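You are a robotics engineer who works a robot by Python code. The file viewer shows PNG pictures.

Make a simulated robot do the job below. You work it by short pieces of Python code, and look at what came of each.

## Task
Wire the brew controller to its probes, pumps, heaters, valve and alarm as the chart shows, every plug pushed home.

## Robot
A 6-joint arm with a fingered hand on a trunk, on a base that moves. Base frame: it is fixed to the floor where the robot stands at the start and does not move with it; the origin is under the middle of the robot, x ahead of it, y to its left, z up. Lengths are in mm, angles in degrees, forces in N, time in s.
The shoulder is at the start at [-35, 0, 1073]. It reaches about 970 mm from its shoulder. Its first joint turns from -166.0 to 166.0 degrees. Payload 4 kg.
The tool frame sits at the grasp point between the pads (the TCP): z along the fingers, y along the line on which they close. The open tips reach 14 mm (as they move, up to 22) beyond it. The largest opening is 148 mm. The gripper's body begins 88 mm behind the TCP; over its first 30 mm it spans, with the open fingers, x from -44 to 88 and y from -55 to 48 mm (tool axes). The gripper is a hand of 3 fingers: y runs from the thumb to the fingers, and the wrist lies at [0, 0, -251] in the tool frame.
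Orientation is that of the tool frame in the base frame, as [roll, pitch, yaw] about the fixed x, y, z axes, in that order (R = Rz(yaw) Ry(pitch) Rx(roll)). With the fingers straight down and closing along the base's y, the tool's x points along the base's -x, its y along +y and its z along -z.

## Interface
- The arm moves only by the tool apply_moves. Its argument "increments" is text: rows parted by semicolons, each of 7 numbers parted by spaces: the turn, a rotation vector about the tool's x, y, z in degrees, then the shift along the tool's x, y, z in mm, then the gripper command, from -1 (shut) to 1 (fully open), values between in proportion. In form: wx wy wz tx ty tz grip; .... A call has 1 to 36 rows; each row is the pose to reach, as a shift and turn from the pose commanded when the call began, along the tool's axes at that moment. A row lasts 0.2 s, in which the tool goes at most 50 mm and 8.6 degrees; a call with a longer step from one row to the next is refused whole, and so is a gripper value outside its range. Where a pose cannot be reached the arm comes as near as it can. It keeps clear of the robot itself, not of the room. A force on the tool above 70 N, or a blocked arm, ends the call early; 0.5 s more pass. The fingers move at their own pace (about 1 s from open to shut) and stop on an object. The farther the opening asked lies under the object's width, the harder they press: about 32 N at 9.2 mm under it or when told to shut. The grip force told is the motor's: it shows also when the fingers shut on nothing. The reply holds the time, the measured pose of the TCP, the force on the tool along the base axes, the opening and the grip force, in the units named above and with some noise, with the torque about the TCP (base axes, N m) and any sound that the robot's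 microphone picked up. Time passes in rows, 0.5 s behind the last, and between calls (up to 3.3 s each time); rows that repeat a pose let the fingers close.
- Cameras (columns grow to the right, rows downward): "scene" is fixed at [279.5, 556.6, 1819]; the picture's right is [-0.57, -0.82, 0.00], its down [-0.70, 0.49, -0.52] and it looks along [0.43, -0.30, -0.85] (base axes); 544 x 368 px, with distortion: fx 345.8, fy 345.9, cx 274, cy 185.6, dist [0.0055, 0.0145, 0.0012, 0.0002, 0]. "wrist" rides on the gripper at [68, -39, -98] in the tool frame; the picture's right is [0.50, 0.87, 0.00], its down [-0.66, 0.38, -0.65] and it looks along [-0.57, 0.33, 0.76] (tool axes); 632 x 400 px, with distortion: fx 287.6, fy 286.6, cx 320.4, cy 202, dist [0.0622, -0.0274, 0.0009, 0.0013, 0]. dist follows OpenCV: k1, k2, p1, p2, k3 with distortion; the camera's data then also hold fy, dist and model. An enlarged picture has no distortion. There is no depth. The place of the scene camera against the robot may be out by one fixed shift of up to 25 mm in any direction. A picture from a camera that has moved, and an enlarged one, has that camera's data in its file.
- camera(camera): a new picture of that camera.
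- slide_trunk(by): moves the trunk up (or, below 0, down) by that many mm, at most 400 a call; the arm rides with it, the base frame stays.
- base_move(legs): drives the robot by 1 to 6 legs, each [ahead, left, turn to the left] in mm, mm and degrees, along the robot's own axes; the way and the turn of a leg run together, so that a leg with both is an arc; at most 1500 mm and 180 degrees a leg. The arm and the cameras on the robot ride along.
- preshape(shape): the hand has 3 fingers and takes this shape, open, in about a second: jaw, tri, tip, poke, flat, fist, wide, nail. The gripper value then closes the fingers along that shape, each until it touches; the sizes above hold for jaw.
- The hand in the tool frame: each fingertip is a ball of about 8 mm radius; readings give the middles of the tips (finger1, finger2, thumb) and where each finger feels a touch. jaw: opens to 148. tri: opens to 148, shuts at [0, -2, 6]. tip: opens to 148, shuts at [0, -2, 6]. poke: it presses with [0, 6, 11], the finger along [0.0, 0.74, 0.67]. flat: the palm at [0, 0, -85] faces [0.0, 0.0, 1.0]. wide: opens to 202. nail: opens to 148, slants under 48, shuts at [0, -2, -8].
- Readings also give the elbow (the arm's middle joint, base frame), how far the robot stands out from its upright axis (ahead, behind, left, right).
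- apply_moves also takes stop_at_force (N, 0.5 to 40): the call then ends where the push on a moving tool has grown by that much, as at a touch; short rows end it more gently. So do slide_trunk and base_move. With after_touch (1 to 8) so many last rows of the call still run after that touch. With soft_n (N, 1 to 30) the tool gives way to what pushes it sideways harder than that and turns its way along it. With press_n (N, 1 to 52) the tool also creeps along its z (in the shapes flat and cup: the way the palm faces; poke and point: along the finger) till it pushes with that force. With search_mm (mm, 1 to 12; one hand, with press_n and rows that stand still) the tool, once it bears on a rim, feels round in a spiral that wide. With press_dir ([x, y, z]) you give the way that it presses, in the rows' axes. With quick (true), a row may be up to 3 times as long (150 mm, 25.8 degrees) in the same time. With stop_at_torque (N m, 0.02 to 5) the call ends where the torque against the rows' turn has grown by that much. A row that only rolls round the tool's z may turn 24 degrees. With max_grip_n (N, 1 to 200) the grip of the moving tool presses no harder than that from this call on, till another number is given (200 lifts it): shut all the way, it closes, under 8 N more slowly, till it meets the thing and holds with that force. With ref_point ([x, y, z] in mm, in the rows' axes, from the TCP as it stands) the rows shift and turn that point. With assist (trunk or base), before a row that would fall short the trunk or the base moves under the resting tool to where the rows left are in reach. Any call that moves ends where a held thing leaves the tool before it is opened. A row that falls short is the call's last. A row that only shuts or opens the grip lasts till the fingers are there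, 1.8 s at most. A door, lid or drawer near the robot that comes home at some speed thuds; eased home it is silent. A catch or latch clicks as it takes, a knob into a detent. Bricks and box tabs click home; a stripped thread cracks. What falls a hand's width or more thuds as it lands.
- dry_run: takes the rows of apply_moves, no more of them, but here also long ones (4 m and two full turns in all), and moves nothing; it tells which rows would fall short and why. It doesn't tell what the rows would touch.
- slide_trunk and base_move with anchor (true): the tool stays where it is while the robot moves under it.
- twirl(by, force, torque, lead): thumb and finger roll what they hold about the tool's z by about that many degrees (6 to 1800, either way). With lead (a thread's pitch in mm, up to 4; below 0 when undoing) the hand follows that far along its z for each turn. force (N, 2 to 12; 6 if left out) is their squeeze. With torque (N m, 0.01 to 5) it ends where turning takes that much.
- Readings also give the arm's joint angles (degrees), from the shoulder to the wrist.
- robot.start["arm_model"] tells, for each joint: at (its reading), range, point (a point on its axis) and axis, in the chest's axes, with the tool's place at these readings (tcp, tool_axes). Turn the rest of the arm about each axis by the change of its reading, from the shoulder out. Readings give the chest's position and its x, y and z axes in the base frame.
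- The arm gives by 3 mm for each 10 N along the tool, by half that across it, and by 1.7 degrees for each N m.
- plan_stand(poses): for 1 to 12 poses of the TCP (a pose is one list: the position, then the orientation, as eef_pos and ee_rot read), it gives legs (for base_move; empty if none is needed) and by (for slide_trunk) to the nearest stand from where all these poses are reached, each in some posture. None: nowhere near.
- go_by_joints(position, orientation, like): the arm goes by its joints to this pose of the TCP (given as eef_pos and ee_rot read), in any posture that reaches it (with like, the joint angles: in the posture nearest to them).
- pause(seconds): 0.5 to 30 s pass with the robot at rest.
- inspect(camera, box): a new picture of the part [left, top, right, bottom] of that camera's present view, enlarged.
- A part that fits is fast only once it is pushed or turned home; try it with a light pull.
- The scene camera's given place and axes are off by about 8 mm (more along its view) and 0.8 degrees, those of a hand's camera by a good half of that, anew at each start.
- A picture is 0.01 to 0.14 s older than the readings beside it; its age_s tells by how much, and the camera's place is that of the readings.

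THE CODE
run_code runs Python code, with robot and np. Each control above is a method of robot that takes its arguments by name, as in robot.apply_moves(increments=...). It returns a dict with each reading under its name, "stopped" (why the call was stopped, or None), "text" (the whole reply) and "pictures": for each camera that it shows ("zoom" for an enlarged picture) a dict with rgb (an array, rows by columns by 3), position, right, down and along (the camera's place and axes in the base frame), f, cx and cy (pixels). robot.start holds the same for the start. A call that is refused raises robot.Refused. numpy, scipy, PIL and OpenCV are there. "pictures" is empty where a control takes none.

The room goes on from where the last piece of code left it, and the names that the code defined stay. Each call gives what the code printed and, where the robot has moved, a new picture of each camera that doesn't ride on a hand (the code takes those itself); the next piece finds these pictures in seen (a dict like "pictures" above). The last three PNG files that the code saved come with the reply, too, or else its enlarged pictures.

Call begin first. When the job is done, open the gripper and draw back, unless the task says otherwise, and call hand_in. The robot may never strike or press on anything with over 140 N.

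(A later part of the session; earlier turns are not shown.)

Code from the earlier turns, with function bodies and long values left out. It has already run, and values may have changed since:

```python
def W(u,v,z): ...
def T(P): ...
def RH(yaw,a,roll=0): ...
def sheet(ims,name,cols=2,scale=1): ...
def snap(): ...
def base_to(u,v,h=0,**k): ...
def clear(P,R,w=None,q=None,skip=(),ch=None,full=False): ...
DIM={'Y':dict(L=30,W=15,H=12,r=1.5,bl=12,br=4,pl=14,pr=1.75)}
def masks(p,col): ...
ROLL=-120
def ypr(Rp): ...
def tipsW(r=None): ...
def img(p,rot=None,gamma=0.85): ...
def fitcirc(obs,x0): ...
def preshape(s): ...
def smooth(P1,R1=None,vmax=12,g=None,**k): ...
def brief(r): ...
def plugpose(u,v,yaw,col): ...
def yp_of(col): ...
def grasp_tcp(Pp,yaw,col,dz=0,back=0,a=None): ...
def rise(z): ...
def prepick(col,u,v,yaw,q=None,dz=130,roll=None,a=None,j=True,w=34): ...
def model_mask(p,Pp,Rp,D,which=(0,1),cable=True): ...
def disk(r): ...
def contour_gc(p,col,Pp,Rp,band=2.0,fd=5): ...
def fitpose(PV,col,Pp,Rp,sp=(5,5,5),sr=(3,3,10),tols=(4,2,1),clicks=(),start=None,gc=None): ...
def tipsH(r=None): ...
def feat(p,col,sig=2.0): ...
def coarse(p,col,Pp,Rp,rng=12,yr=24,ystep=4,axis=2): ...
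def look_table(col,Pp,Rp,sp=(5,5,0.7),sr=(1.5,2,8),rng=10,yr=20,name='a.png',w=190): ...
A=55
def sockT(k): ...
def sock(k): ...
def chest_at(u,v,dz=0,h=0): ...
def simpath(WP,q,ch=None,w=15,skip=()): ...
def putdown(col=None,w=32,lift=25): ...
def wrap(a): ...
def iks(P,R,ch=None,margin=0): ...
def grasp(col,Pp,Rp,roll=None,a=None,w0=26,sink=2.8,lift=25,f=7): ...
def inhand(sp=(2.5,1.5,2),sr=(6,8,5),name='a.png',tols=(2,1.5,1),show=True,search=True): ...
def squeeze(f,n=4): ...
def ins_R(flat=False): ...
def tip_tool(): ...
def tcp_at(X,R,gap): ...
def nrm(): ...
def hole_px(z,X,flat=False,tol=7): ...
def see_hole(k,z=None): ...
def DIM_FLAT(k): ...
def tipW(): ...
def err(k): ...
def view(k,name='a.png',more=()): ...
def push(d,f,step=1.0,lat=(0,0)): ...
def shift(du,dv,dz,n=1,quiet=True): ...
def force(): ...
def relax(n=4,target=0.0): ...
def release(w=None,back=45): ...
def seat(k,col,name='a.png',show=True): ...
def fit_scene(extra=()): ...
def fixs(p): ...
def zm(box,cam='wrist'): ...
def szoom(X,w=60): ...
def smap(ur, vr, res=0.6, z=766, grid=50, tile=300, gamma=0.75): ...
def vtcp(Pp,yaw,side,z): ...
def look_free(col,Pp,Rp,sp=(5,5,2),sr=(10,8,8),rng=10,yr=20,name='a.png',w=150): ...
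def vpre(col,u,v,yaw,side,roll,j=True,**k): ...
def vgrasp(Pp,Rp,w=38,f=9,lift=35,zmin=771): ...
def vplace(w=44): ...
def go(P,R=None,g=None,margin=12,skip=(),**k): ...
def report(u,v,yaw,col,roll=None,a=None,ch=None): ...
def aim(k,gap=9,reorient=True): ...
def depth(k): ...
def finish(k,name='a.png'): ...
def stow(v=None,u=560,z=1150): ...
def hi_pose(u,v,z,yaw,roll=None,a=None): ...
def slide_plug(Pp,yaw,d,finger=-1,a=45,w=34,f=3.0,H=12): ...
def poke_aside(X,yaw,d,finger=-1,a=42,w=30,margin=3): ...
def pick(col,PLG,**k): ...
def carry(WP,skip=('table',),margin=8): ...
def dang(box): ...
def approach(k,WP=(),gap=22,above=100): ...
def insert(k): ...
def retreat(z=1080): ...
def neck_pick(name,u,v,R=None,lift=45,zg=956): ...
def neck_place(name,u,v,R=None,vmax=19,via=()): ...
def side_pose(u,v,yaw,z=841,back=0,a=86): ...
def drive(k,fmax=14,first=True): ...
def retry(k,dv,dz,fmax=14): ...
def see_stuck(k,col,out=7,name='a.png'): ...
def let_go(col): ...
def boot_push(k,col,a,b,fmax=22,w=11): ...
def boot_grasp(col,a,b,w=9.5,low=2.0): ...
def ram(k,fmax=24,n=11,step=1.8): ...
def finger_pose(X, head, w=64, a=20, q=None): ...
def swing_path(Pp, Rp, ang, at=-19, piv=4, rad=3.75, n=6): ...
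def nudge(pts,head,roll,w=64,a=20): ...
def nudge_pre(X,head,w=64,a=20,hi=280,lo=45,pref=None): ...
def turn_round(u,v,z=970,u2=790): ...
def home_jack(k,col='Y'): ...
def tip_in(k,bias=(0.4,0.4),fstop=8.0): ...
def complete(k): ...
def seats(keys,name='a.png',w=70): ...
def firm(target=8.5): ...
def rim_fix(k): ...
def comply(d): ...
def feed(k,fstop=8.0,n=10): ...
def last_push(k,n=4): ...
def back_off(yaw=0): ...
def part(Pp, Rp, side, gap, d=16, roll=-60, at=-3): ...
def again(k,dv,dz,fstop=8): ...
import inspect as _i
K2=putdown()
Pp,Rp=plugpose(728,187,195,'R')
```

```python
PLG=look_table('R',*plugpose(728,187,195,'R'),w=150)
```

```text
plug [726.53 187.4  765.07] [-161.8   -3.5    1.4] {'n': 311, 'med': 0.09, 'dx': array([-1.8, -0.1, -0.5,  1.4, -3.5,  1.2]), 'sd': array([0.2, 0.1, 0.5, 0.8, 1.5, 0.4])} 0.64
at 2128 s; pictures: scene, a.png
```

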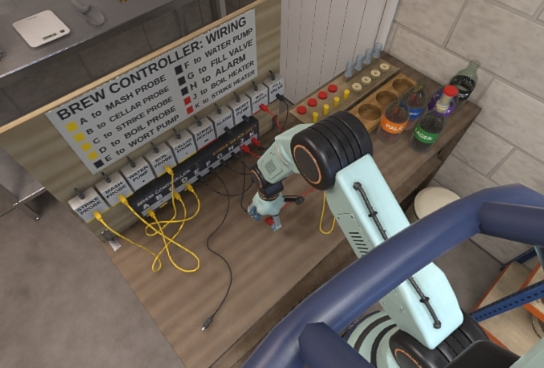

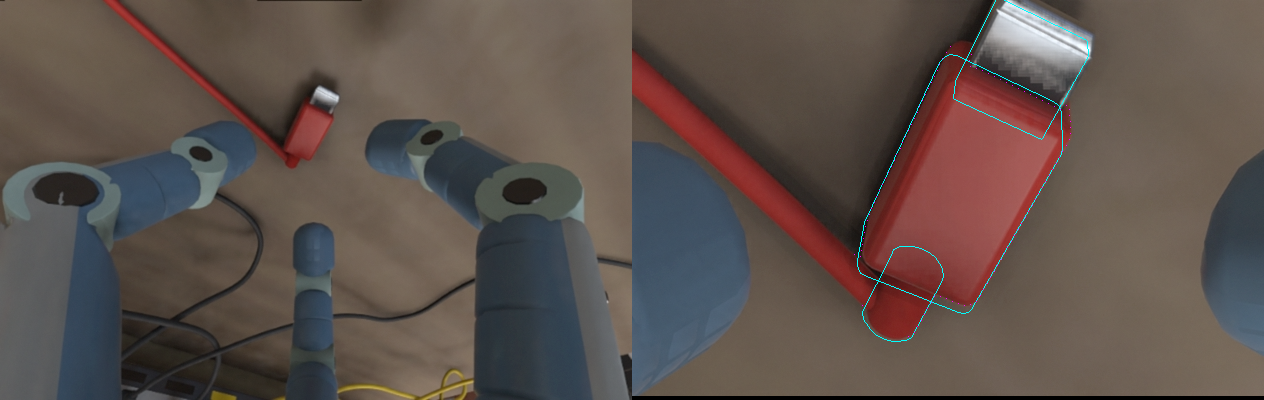

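```python
PLG=plugpose(726.6,187.6,197,'R')
vgrasp(*PLG,w=42,lift=14); p=snap(); sheet([img(p,False),img(zm([222,110,412,230]),False)],'a.png')
```

```text
t2131 T[725.9 190.3 774.7] F[-0.2  0.8  0.6] w43.2 gf0.1 q[   8   53   98    1   24 -116] | touch: [-, [-22.6, 16.1, 14.4], -] | stopped in row 10: force
t2133 T[726.6 191.3 775.8] F[-0.2 -0.1  0.4] w19.4 gf6.2 q[   8   53   98    1   24 -116] | touch: [[8.8, 2.2, 4.8], [-8.1, 4.7, 6.3], [1.0, -12.8, 4.2]]
t2134 T[725.5 190.6 789.5] F[ 0.6 -0.5  0.3] w20.0 gf6.5 q[   8   51   99    1   25 -116] | touch: [[8.9, 2.2, 4.8], [-8.9, 4.6, 6.6], [0.6, -12.9, 4.5]]
at 2135 s; pictures: scene, a.png
```

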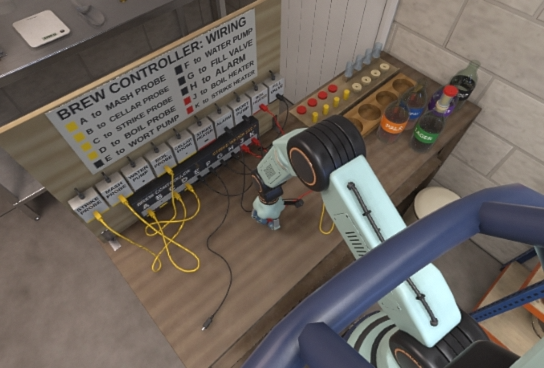

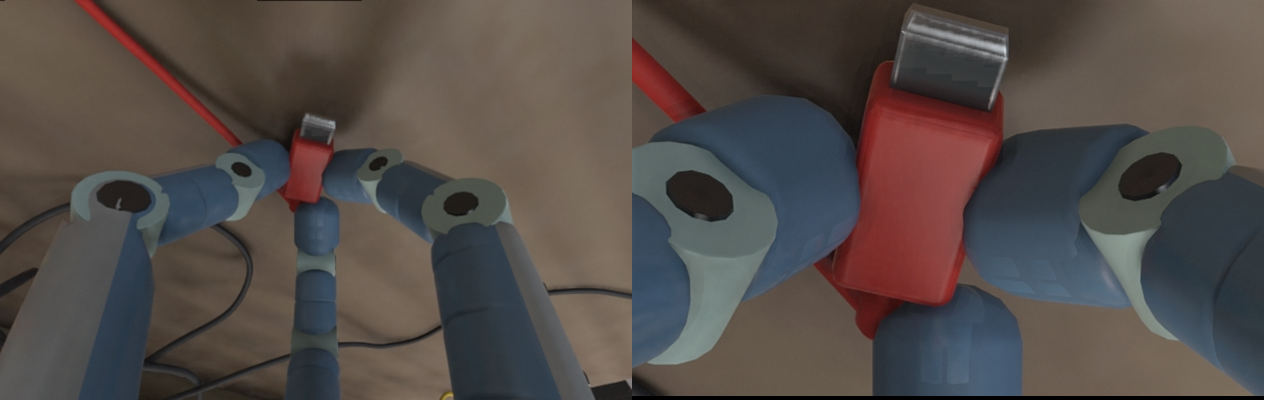

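```python
for (u,v,y) in ((722,200,150),(716,215,110),(712,228,72)):
    go(W(u,v,790),RH(y+90,0,0),skip=('table',),step=10,astep=5,quiet=True)
p=snap(); im0=img(p,False)
vplace(w=48); p=snap(); sheet([im0,img(p,False)],'a.png')
```

```text
t2144 T[710.7 228.1 775.6] F[ 1.  -1.   2.3] w18.4 gf7.4 q[  4  52 102   0  21  14] | touch: [[7.0, 1.5, 4.2], [-8.6, 6.1, 5.7], [1.6, -11.9, 6.2]] | stopped in row 10: force
at 2148 s; pictures: scene, a.png
```

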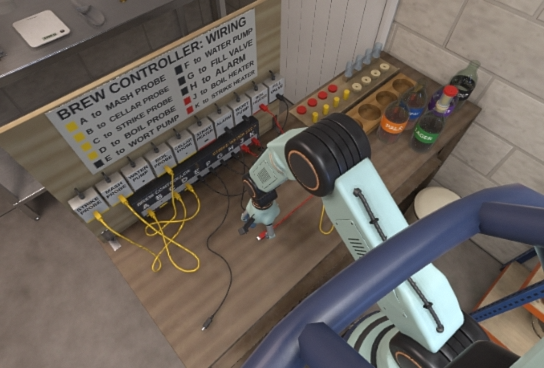

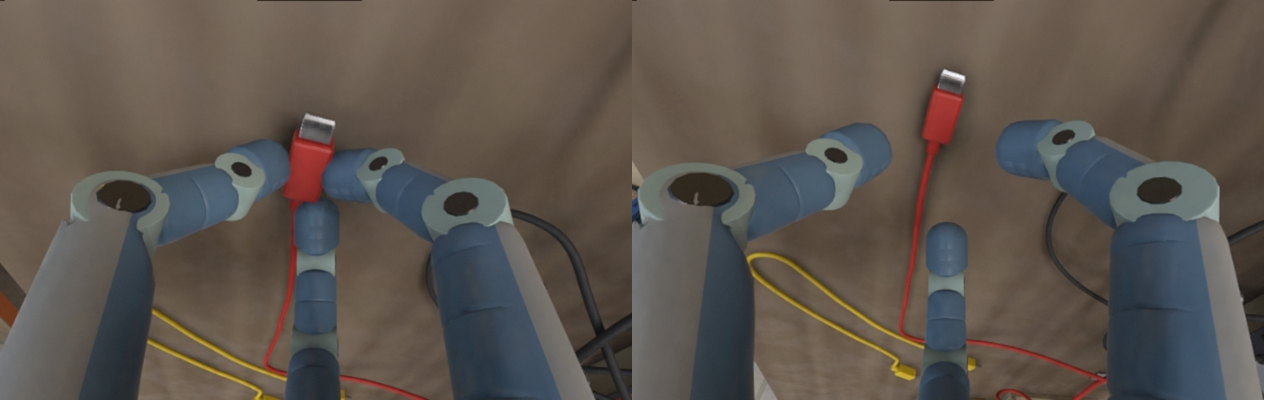

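```python
PLG=look_table('R',*plugpose(709,231,88,'R'),w=150,rng=14,yr=24)
t=T(PLG[0]); y=float(ypr(PLG[1])[0]); report(t[0],t[1],y,'R')
```

```text
plug [708.26 231.85 764.81] [85.3 -3.4  1.8] {'n': 340, 'med': 0.1, 'dx': array([-0.1, -0.2, -0.7,  1.8, -3.4, -0.7]), 'sd': array([0.2, 0.1, 0.6, 0.7, 1.4, 0.2])} 0.73
150 [ 28.  50.  95.  54.  73. -91.] {}
150 [  28.   50.   95. -126.  -73.   89.] {}
0 [ 26.  69.  86.  59.  66. -99.] {}
0 [  26.   69.   86. -121.  -66.   81.] {}
at 2148 s; pictures: scene, a.png
```

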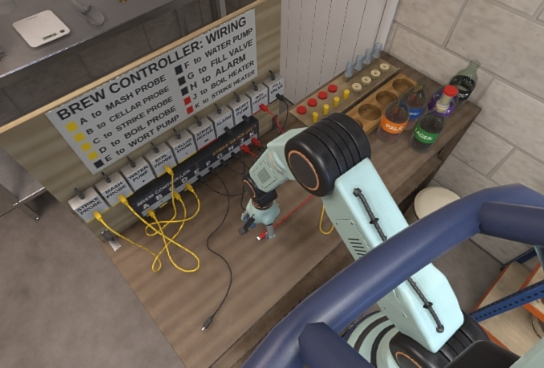

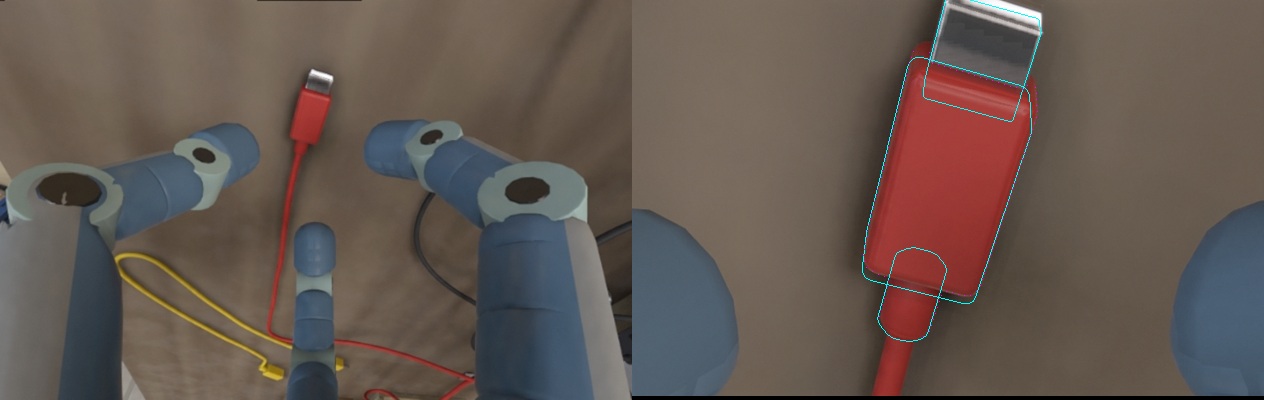

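```python
rise(1000); hi_pose(705,200,1020,85)
PLG=prepick('R',708.3,231.9,85.3,j=False,dz=90,w=38)
```

```text
goj [  30.   40.   96. -128.  -79.   96.] (60.9, 'panel') t2153 T[ 703.5  199.5 1020.1] F[1.  0.5 0.6] w48.7 gf0.0 q[  30   40   96 -128  -79   96]
t2156 T[707.6 215.9 801.2] F[-0.4 -1.3  0. ] w36.8 gf0.1 q[  27   66   86 -123  -68   82]
plug [707.88 234.59 765.75] [85.1 -0.3 -0.3] {'n': 194, 'med': 0.05, 'dx': array([-0. ,  0.2,  0.2, -0.3, -0.3, -0.2]), 'sd': array([0.3, 0.2, 0.4, 1.1, 1.1, 0.6])} 0.75
at 2157 s; pictures: scene, a.png
```

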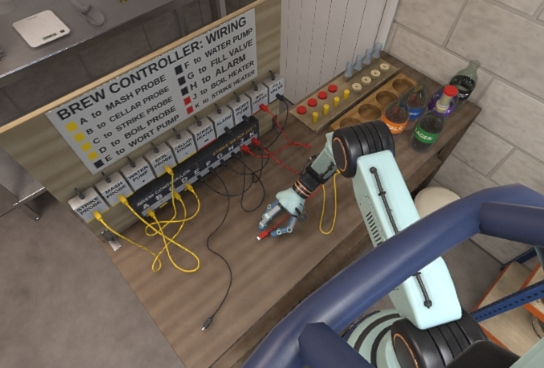

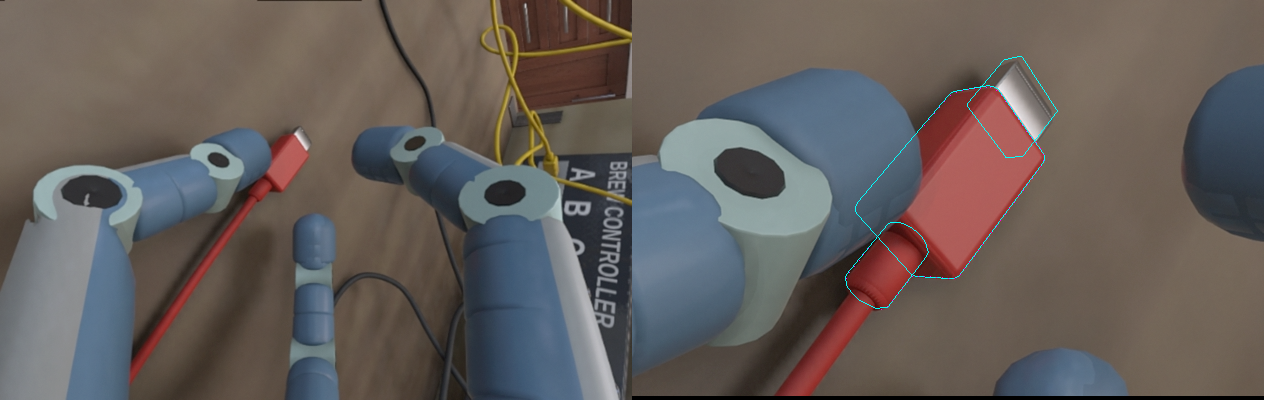

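```python
pick('R',PLG)
```

```text
t2159 T[706.8 229.3 781.4] F[-0.5 -0.7  0.9] w31.7 gf0.0 q[  26   68   87 -121  -66   80] | touch: [-, -, [-4.9, -23.8, 14.9]] | stopped in row 6: force
touch 1.4 above expected
t2161 T[706.8 228.5 779.2] F[-0.2 -0.   0. ] w21.8 gf6.2 q[  26   69   86 -121  -66   80] | touch: [-, [-10.1, 3.9, 4.3], [-3.4, -10.0, 5.5]]
t2162 T[708.2 229.6 804.6] F[-0.1  0.3 -0.2] w18.5 gf7.1 q[  26   65   89 -121  -66   81] | touch: [-, [-9.9, 3.9, 3.6], [-3.4, -10.0, 5.2]]
[[  6.34  -0.04   5.74]
 [ -0.39 -13.94  -8.93]
 [  0.25  13.88  -9.4 ]]
in hand: centre [  6.7   -0.95 -13.  ] ypr [ 2.5 -2.3 -2.6] {'n': 112, 'med': 0.07, 'dx': array([ 1.2, -0.8, -1.6, -2.2, -2. ,  2.4]), 'sd': array([0.3, 0.3, 0.5, 2.6, 2.6, 1.3])}
10 10.2 | t2164 T[708.3 229.6 804.3] F[ 0.2  0.1 -0.1] w18.5 gf10.2 q[  26   65   89 -121  -66   81] | touch: [-, [-9.4, 3.9, 3.7], [-2.0, -10.4, 4.1]]
in hand: centre [  6.81  -1.17 -12.71] ypr [ 3.2 -3.9 -4.1] {'n': 112, 'med': 0.06, 'dx': array([ 0.1, -0.2,  0.3, -1.5, -1.6,  0.6]), 'sd': array([0.3, 0.3, 0.5, 2.5, 2.5, 1.2])}
at 2164 s; pictures: scene, a.png
```

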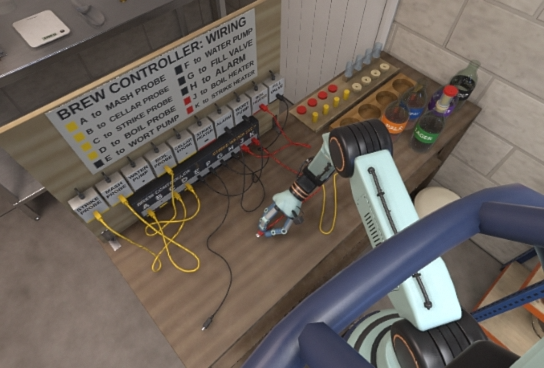

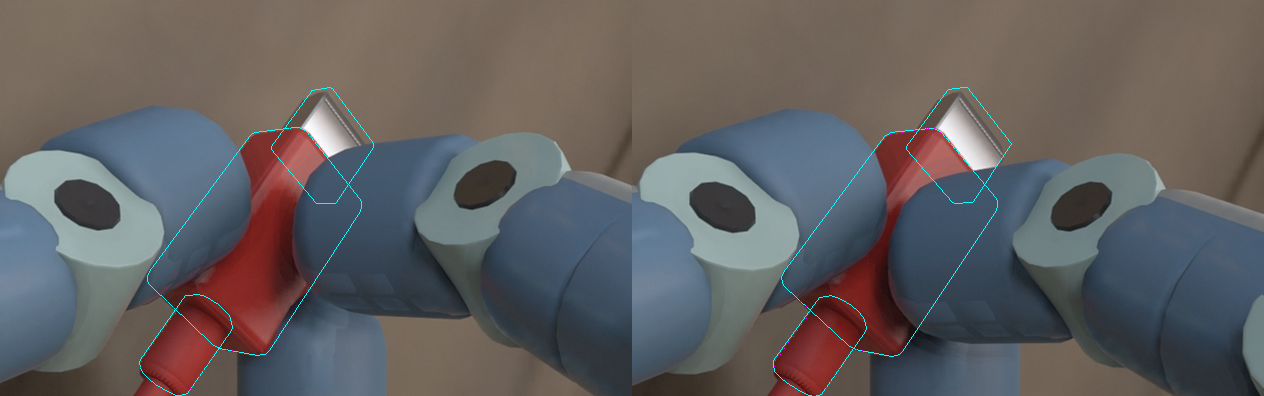

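```python
carry([(W(700,220,900),RH(85,A,ROLL)),(W(700,200,1060),RH(60,A,ROLL)),(W(760,205,1080),RH(20,A,ROLL)),(W(840,211,1020),RH(0,A,ROLL))])
inhand(show=False); approach('STRIKEH',above=15)
```

```text
{'q': [[27, 52, 96, -124, -70, 85], [32, 26, 115, -112, -65, 99], [20, 15, 130, -65, -37, 95], [7, 27, 122, -12, -29, 67]], 'worst': (132.0, 'panel'), 'm5': 29, 'dq': 14, 'err': 0.0}
t2171 T[ 841.9  211.3 1019.3] F[ 0.1 -0.9 -0.3] w16.8 gf10.2 q[  7  28 121 -12 -29  67] | touch: [-, [-11.9, 3.5, 4.8], [-2.9, -11.8, 5.5]]
in hand: centre [  7.01  -0.76 -12.77] ypr [-0.7 -7.7  1.3] {'n': 106, 'med': 0.08, 'dx': array([ 0.2,  0.4, -0. ,  5. , -3.7, -4. ]), 'sd': array([0.3, 0.3, 0.6, 2.5, 2.4, 1.2])}
{'q': [[5, 38, 98, -27, -9, 81], [5, 41, 95, -26, -9, 81]], 'worst': (27.3, 'panel'), 'm5': 9, 'dq': 8, 'err': 0.0}
t2174 T[942.3 214.  978.7] F[-0.1 -0.6  0. ] w16.8 gf9.9 q[  5  41  95 -25  -9  80] | touch: [-, [-11.4, 2.9, 4.9], [-3.1, -9.9, 4.5]]
in hand: centre [  7.16  -0.79 -12.34] ypr [-0.3 -7.9 -0.8] {'n': 110, 'med': 0.05, 'dx': array([ 0.2, -0. ,  0.4, -2. , -0.2,  0.4]), 'sd': array([0.3, 0.3, 0.5, 2.3, 2.1, 1.2])}
hole STRIKEH [-0.    0.42  0.44] area 45.8
at 2175 s; pictures: scene, b.png
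```

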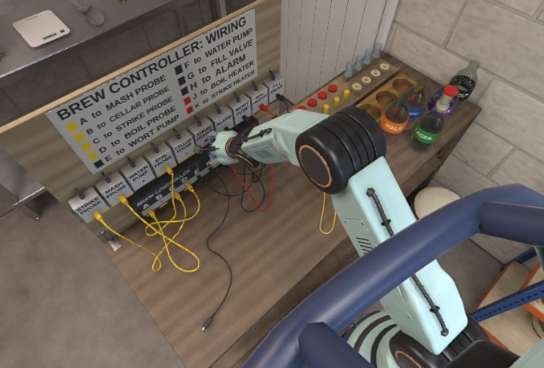

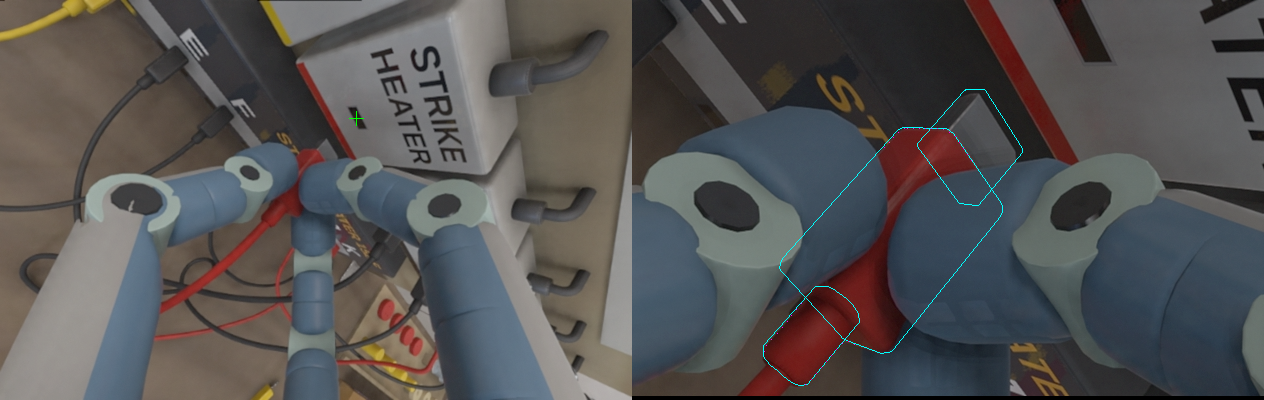

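```python
ok=insert('STRIKEH'); print(ok)
```

```text
in hand: centre [  7.13  -0.78 -12.29] ypr [-0.2 -8.  -0.4] {'n': 108, 'med': 0.05, 'dx': array([-0. ,  0. ,  0.1,  0.4, -0.1,  0.1]), 'sd': array([0.2, 0.2, 0.4, 1.9, 1.4, 0.7])}
hole STRIKEH [ 0.   -0.03 -0.99] area 38.8
aim err [ 8.97 -0.39 -1.69]
t2180 T[968.2 210.3 979.5] F[ 0.1 -0.3 -0.4] w16.6 gf9.6 q[  5  44  89 -51  -7 107] | touch: [-, [-10.3, 4.1, 4.4], [-2.0, -10.1, 4.4]] | stopped in row 12: force
touch d2.7 ; d3.2 F3.1/0.4/0.2 ; d4.9 F5.3/0.3/0.5 ; d4.9 F5.9/0.3/0.8 ; d4.8 F7.2/0.2/0.9 ; d6.4 F9.9/0.0/1.3 ; d10.3 F7.9/-0.2/0.5 : snap ; d10.7 F10.7/0.3/0.7 ; d12.7 F11.6/-0.3/0.0
pull [ 1.8  0.4 -0.7] depth 9.7
t2195 T[ 942.8  211.3 1007.6] F[ 0.5  0.5 -0.7] w33.8 gf0.0 q[  6  38  95 -48  -8 104]
seat gap -1.0 [ 0.9 -0.7 -1.8] {'n': 322, 'med': 0.1, 'dx': array([ 1. , -1.1,  0. , -1.8, -0.7,  0.5]), 'sd': array([0.2, 0.2, 0.4, 1.2, 1.1, 0.5])}
True
at 2196 s; pictures: scene, a.png
```

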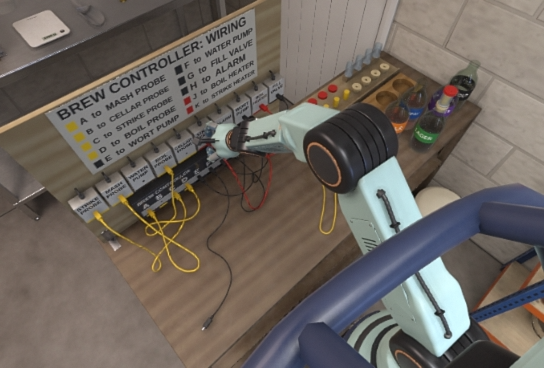

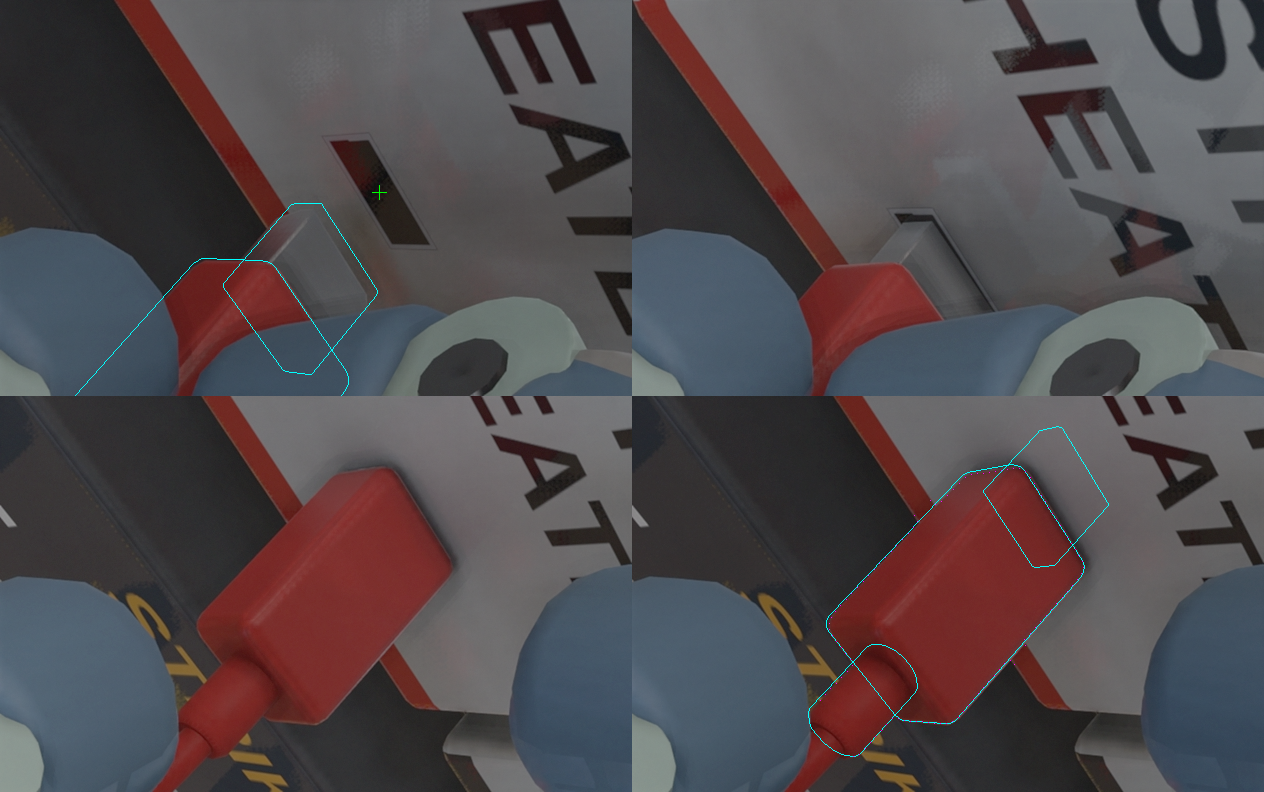

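```python
back_off(); stow(); smap((520,1010),(-280,660),0.62).save('a.png')
```

```text
goj [50. 19. 89.  4. 69.  8.] (194.1, 'panel') t2200 T[ 560.4 -121.8 1150.5] F[-0.2 -0.2 -0.1] w32.9 gf0.1 q[50 19 89  4 69  8]
at 2200 s; pictures: scene, a.png
```

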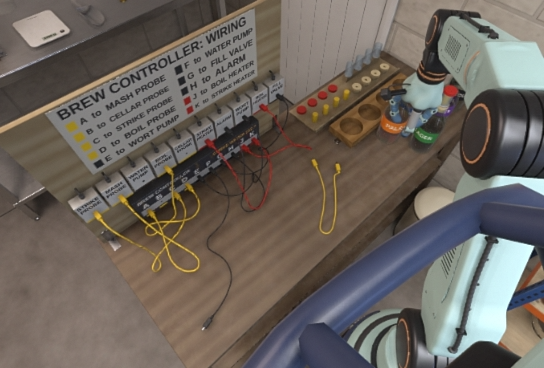

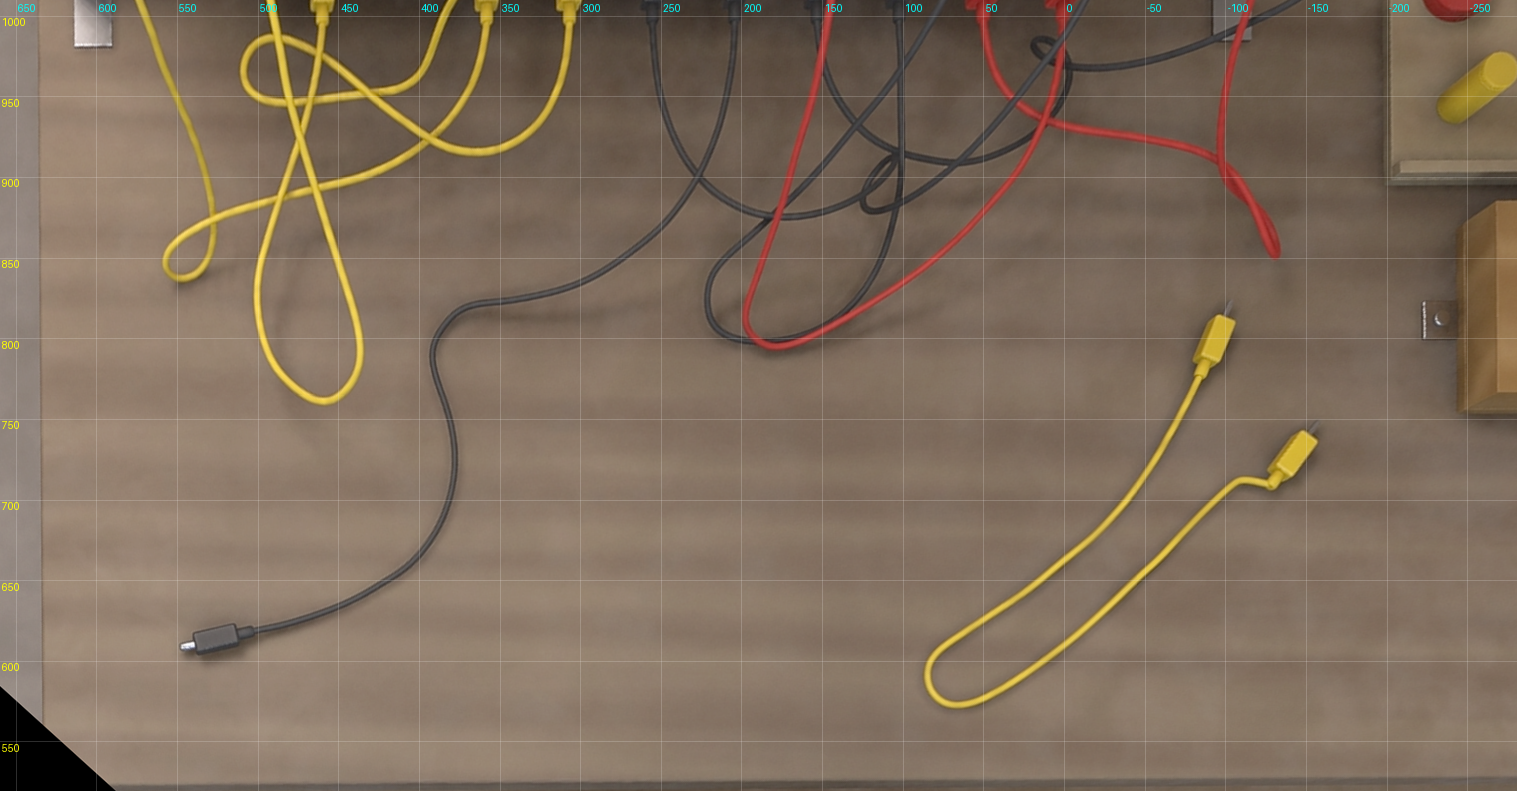

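```python
report(800,-92,-22,'Y'); print('--'); report(720,80,-90,'Y'); print('--'); report(720,80,-110,'Y')
```

```text
150 [ 35.  44. 112. -22. -36.  72.] {}
150 [  35.   44.  112.  158.   36. -108.] {}
0 [ 34.  66.  98. -17. -44.  67.] {}
0 [  34.   66.   98.  163.   44. -113.] {}
--
150 [ -5.  46. 102. 111. -62.  30.] {}
150 [  -5.   46.  102.  -69.   62. -150.] {}
0 [ -3.  67.  92. 104. -58.  40.] {}
0 [  -3.   67.   92.  -76.   58. -140.] {}
--
150 [ -3.  54.  84. 128. -75.  25.] {}
150 [  -3.   54.   84.  -52.   75. -155.] {}
0 [ -2.  72.  74. 125. -69.  31.] {}
0 [  -2.   72.   74.  -55.   69. -149.] {}
at 2200 s; pictures: none, as the robot has not moved
```

```python
hi_pose(760,-75,1020,-22)
PLG=prepick('Y',797,-92,-22,j=False,dz=90)
```

```text
goj [ 36.  30. 118. -28. -29.  79.] (194.8, 'pale') t2203 T[ 760.5  -74.8 1021.1] F[1.1 0.6 0.3] w32.9 gf0.0 q[ 36  30 118 -28 -30  79]
t2206 T[783.2 -85.5 800.4] F[ 0.1 -0.   1.2] w34.0 gf0.1 q[ 35  62 103 -17 -45  67]
plug [797.41 -92.27 767.42] [-21.4  -1.4   0.2] {'n': 195, 'med': 0.1, 'dx': array([-1.3,  0.8,  1.6,  0.2, -1.4,  0.6]), 'sd': array([0.3, 0.3, 0.5, 1.1, 1.1, 0.6])} 0.62
at 2206 s; pictures: scene, a.png
```

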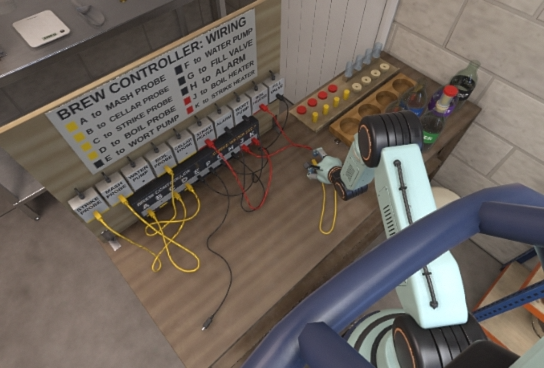

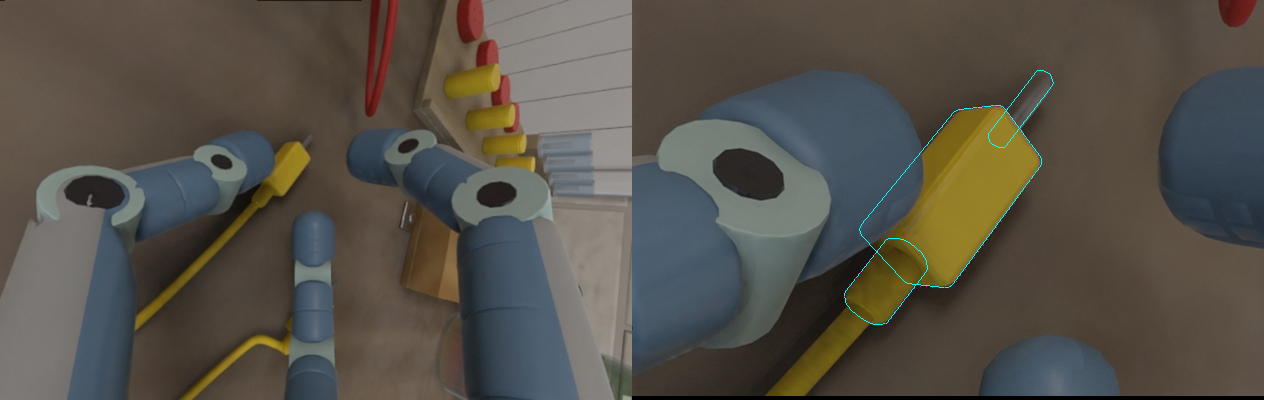

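```python
pick('Y',PLG)
carry([(W(785,-75,900),RH(-22,A,ROLL)),(W(765,0,1030),RH(-15,A,ROLL)),(W(760,150,1080),RH(0,A,ROLL))])
```

```text
t2209 T[790.  -91.1 780.5] F[-0.5 -0.1  0.7] w26.4 gf0.0 q[ 35  66  99 -18 -45  67] | touch: [-, -, [-4.2, -22.9, 14.8]] | stopped in row 6: force
touch 1.3 above expected
t2211 T[789.5 -91.2 779.6] F[0.1 0.4 1.7] w15.0 gf3.5 q[ 35  66  98 -18 -45  67] | touch: [-, [-8.5, 1.9, 4.3], [-4.2, -10.4, 9.0]]
t2212 T[791.8 -90.7 803.3] F[-0.5  0.4  0.2] w13.7 gf4.5 q[ 35  62 101 -19 -44  68] | touch: [-, [-8.7, 2.7, 4.6], [-2.2, -9.9, 4.8]]
[[  7.11  -1.65   4.22]
 [  0.82 -11.5   -7.55]
 [  0.12  12.48  -9.59]]
in hand: centre [  7.33   0.68 -10.57] ypr [-0.7  0.  -4.4] {'n': 101, 'med': 0.04, 'dx': array([ 1. ,  0.4, -1.5, -4.6,  1.4, -0.5]), 'sd': array([0.4, 0.5, 0.7, 2. , 2. , 1.1])}
10 10.2 | t2214 T[791.9 -90.6 803.1] F[-0.1 -0.  -0. ] w12.1 gf10.2 q[ 35  63 101 -19 -44  68] | touch: [[-3.7, 2.8, 7.8], [-8.1, 2.8, 4.8], [-2.0, -8.5, 4.8]]
in hand: centre [  7.45   0.4  -11.14] ypr [ 0.5  3.5 -3.7] {'n': 103, 'med': 0.05, 'dx': array([ 0.1, -0.2, -0.6,  0.6,  3.3,  1.4]), 'sd': array([0.5, 0.5, 0.8, 2.1, 2. , 1.1])}
{'q': [[34, 48, 111, -18, -39, 70], [31, 25, 124, -29, -31, 78], [19, 13, 133, -35, -29, 82]], 'worst': (119.6, 'tray'), 'm5': 29, 'dq': 4, 'err': 0.0}
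t2219 T[ 757.7  149.4 1080. ] F[-0.1  0.8  0.2] w12.4 gf9.8 q[ 19  13 133 -35 -29  81] | touch: [[-3.2, 2.5, 7.1], [-7.5, 2.6, 5.3], [-2.4, -10.8, 5.3]]
at 2219 s; pictures: scene, a.png
```

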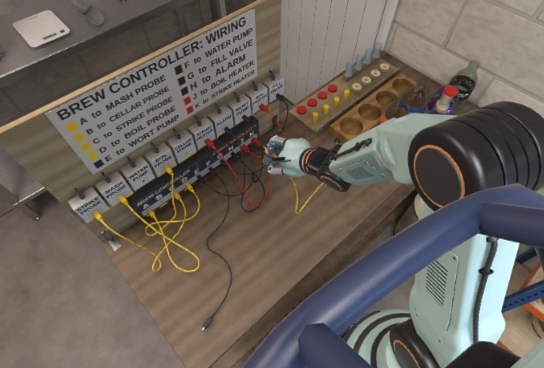

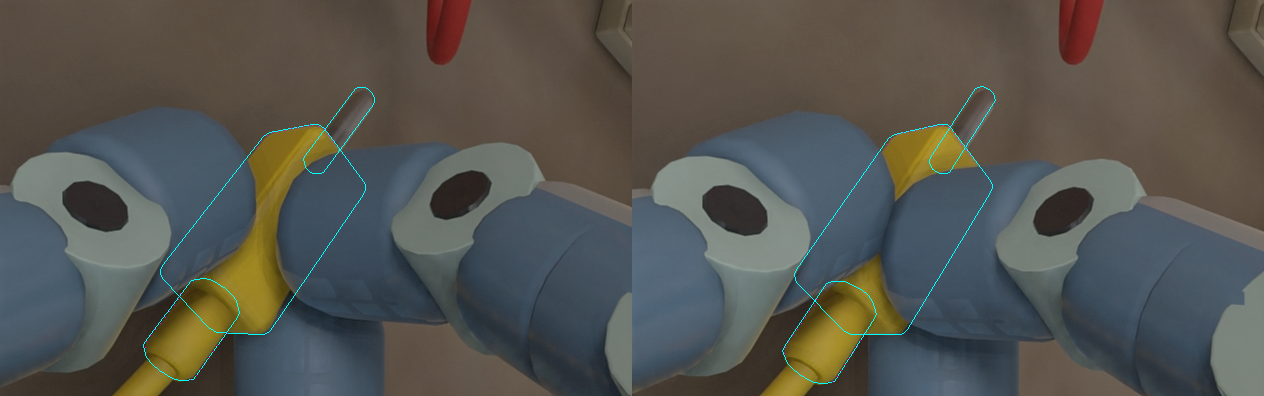

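```python
base_to(230,400)
carry([(W(770,400,1080),RH(0,A,ROLL)),(W(780,520,1080),RH(5,A,ROLL))])
smap((520,1010),(-280,660),0.62).save('a.png')
```

```text
base [229.9 405.7  -0.4] None t2222 T[ 760.2  290.8 1079.8] F[-0.7  0.3 -0.1] w12.4 gf8.7 q[ 19  13 133 -35 -29  82] | touch: [[-2.7, 1.0, 7.2], [-8.3, 2.4, 4.7], [-2.8, -10.0, 4.7]]
{'q': [[0, 12, 135, -1, -26, 61], [-16, 14, 130, 23, -26, 45]], 'worst': (199.1, 'panel'), 'm5': 26, 'dq': 9, 'err': 0.0}
t2226 T[ 781.3  520.4 1080.2] F[ 0.4 -0.7 -0.3] w11.9 gf9.6 q[-16  14 130  23 -26  44] | touch: [[-2.4, 2.2, 7.8], [-8.0, 1.2, 4.5], [-3.4, -10.2, 5.0]]
at 2227 s; pictures: scene, a.png
```

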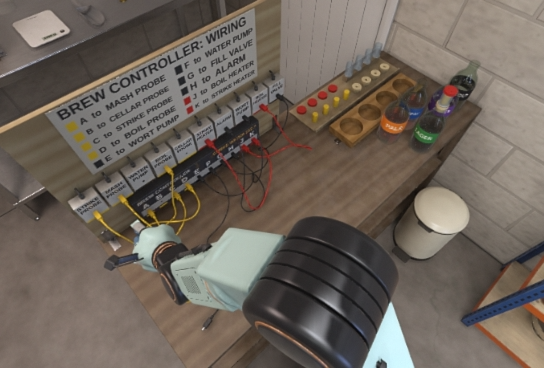

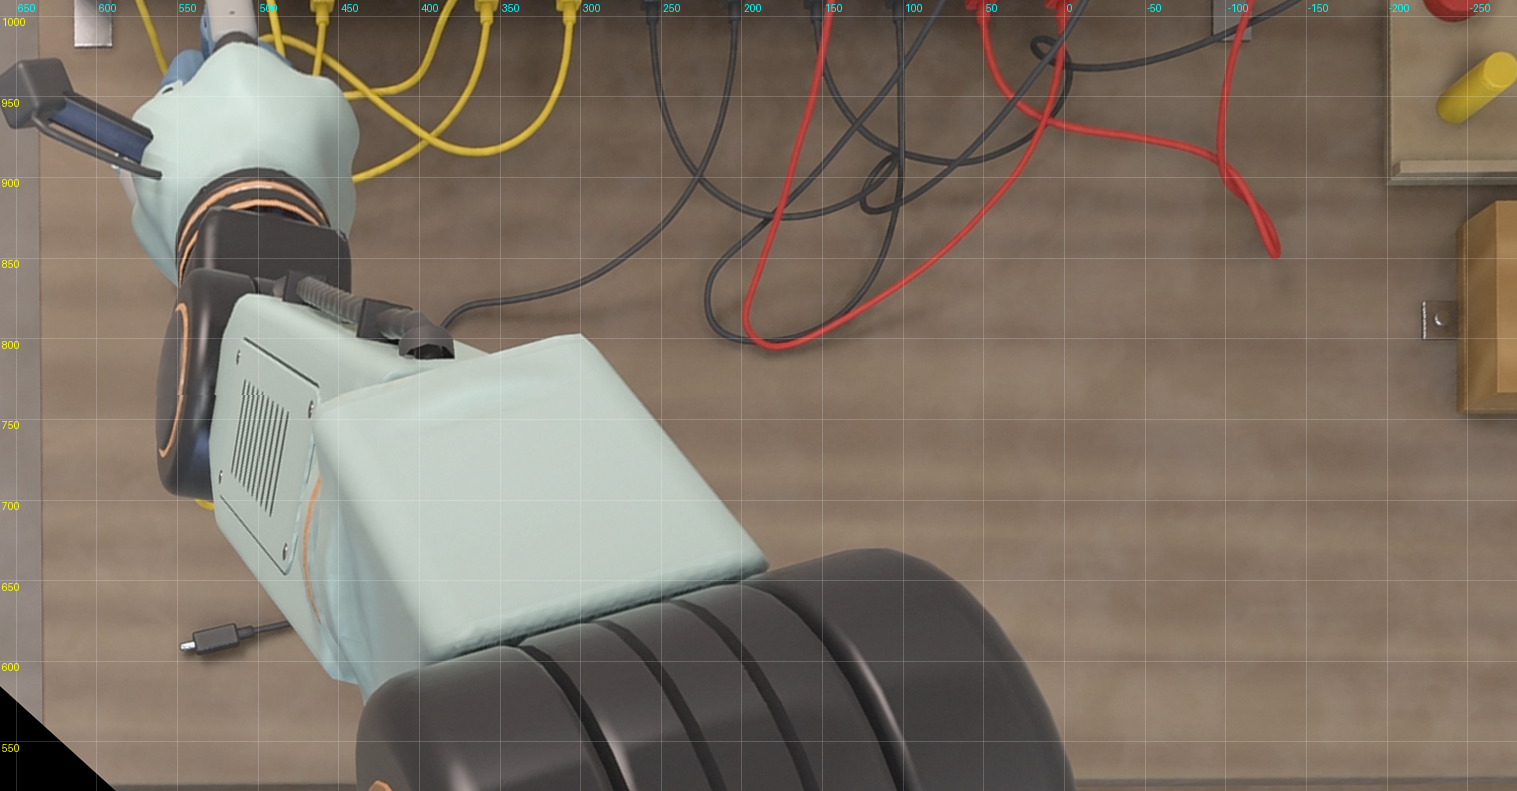

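```python
p=snap(); im0=img(p,False)
carry([(W(840,430,1030),RH(0,A,ROLL))]); im=inhand(show=False); p=snap(); sheet([im0,img(p,False),im],'a.png')
```

```text
{'q': [[-4, 26, 122, 7, -28, 56]], 'worst': (132.0, 'panel'), 'm5': 26, 'dq': 5, 'err': 0.0}
t2229 T[ 839.1  427.5 1029.4] F[0.4 0.2 0.1] w12.1 gf9.1 q[ -4  26 122   7 -28  56] | touch: [[-3.7, 3.2, 8.4], [-7.8, 2.6, 5.1], [-1.8, -8.4, 5.2]]
in hand: centre [  8.45   0.16 -11.48] ypr [ 0.9 -0.3 -3.8] {'n': 105, 'med': 0.08, 'dx': array([ 1. , -0.2, -0.3, -0.1, -3.8,  0.1]), 'sd': array([0.6, 0.5, 0.8, 2.2, 2.2, 1.1])}
at 2231 s; pictures: scene, a.png
```

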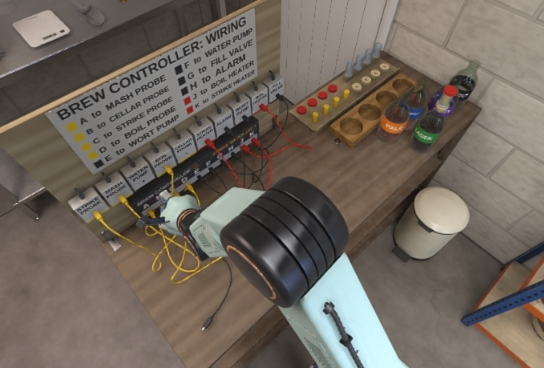

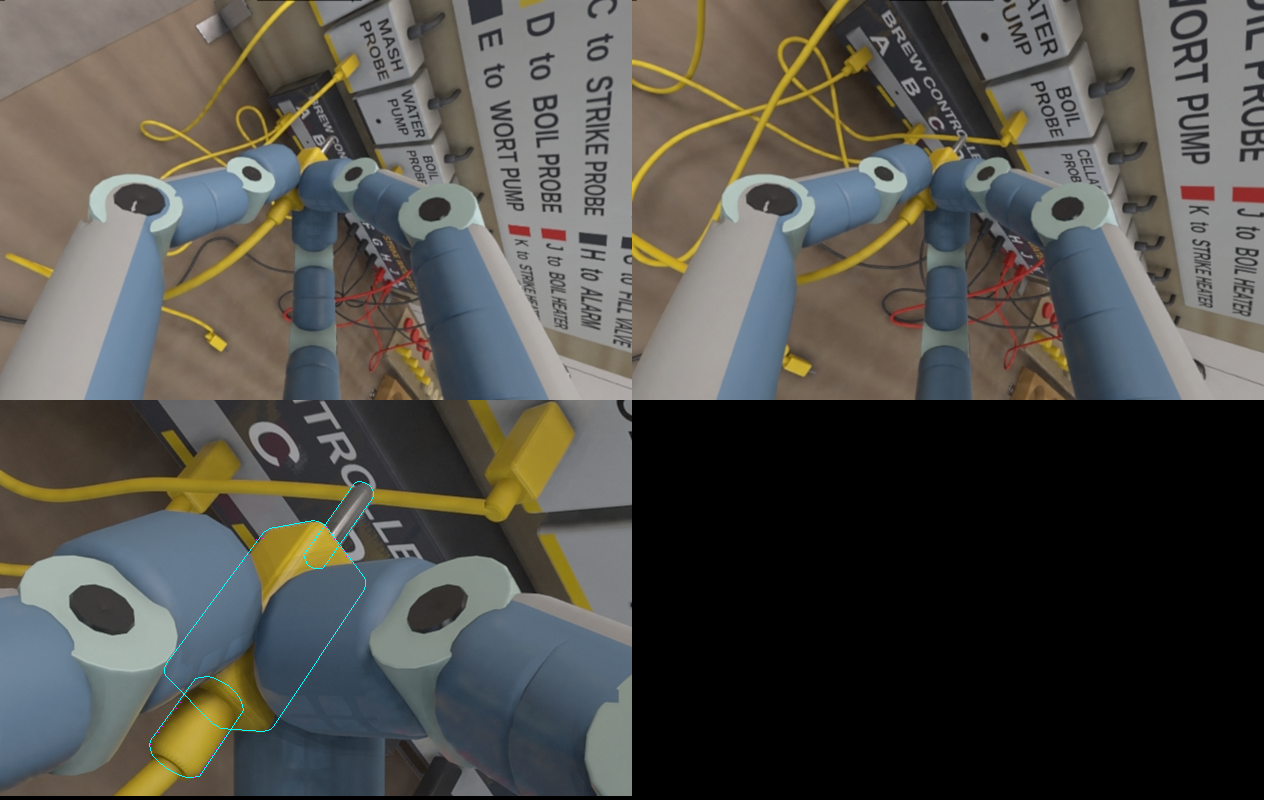

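```python
approach('B',[(W(905,416,965),RH(0,A,ROLL))],above=75)
```

```text
{'q': [[-2, 40, 109, 3, -28, 58], [-2, 47, 103, 4, -30, 58], [-2, 58, 96, 3, -34, 58]], 'worst': (36.7, 'panel'), 'm5': 28, 'dq': 4, 'err': 0.0}
t2234 T[935.3 415.5 840.8] F[-0.4 -0.2 -0.3] w11.2 gf7.3 q[ -2  58  96   4 -34  58] | touch: [[-1.6, 3.2, 8.2], [-7.3, 3.8, 5.6], [-1.6, -8.3, 6.1]]
in hand: centre [  8.92  -0.54 -11.67] ypr [ 4.1  2.4 -6.9] {'n': 105, 'med': 0.05, 'dx': array([ 0.5, -0.7, -0.2, -3.1,  2.3,  3.5]), 'sd': array([0.5, 0.5, 0.8, 2.1, 2.1, 1.1])}
hole B [-0.    0.28 -0.79] area 10.9
at 2235 s; pictures: scene, b.png
```

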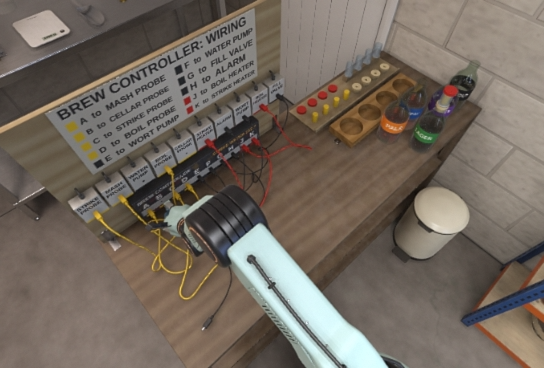

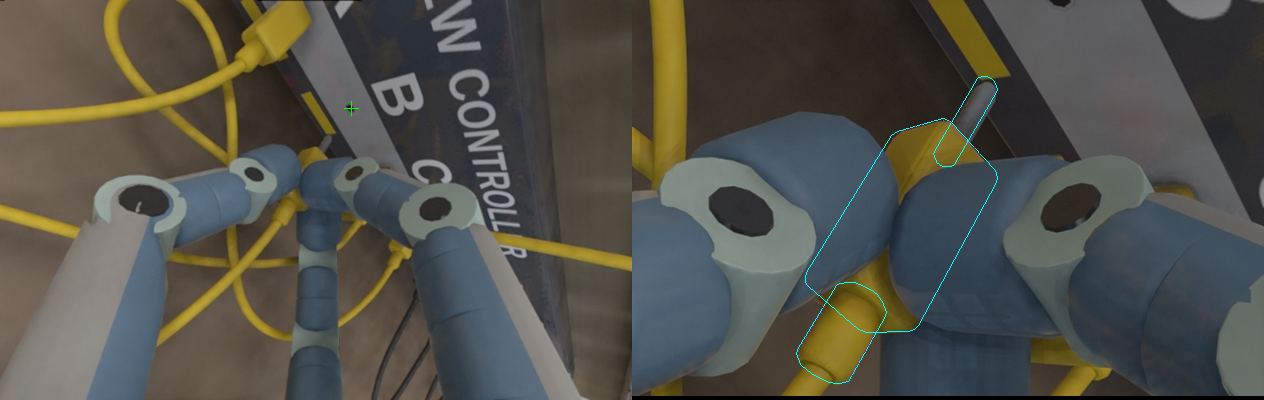

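```python
ok=tip_in('B',bias=(0.4,1.2)); print(ok)
```

```text
in hand: centre [  8.92  -0.55 -11.73] ypr [ 4.   2.7 -7.1] {'n': 106, 'med': 0.06, 'dx': array([ 0. , -0. , -0.1, -0.2,  0.4, -0.1]), 'sd': array([0.3, 0.3, 0.5, 1.9, 1.3, 0.6])}
hole B [-0.01  1.11 -0.04] area 10.1
aim err [9.17 0.82 0.99]
t2241 T[959.7 418.5 841.8] F[-0.8 -0.5 -0.1] w11.0 gf8.1 q[ -3  61  91  11 -34  54] | touch: [[-2.1, 2.7, 7.6], [-7.2, 4.4, 4.6], [-1.9, -7.8, 5.1]] | stopped in row 13: force
touch d3.4
['d3.8 F2.6/-0.2/0.2', 'd3.0 F3.3/0.2/0.4', 'd4.0 F5.5/-0.4/1.1', 'd7.1 F5.2/-0.1/0.8', 'd6.9 F6.5/-0.8/0.8', 'd8.6 F9.8/-1.7/1.4']
True
at 2245 s; pictures: scene, a.png
```

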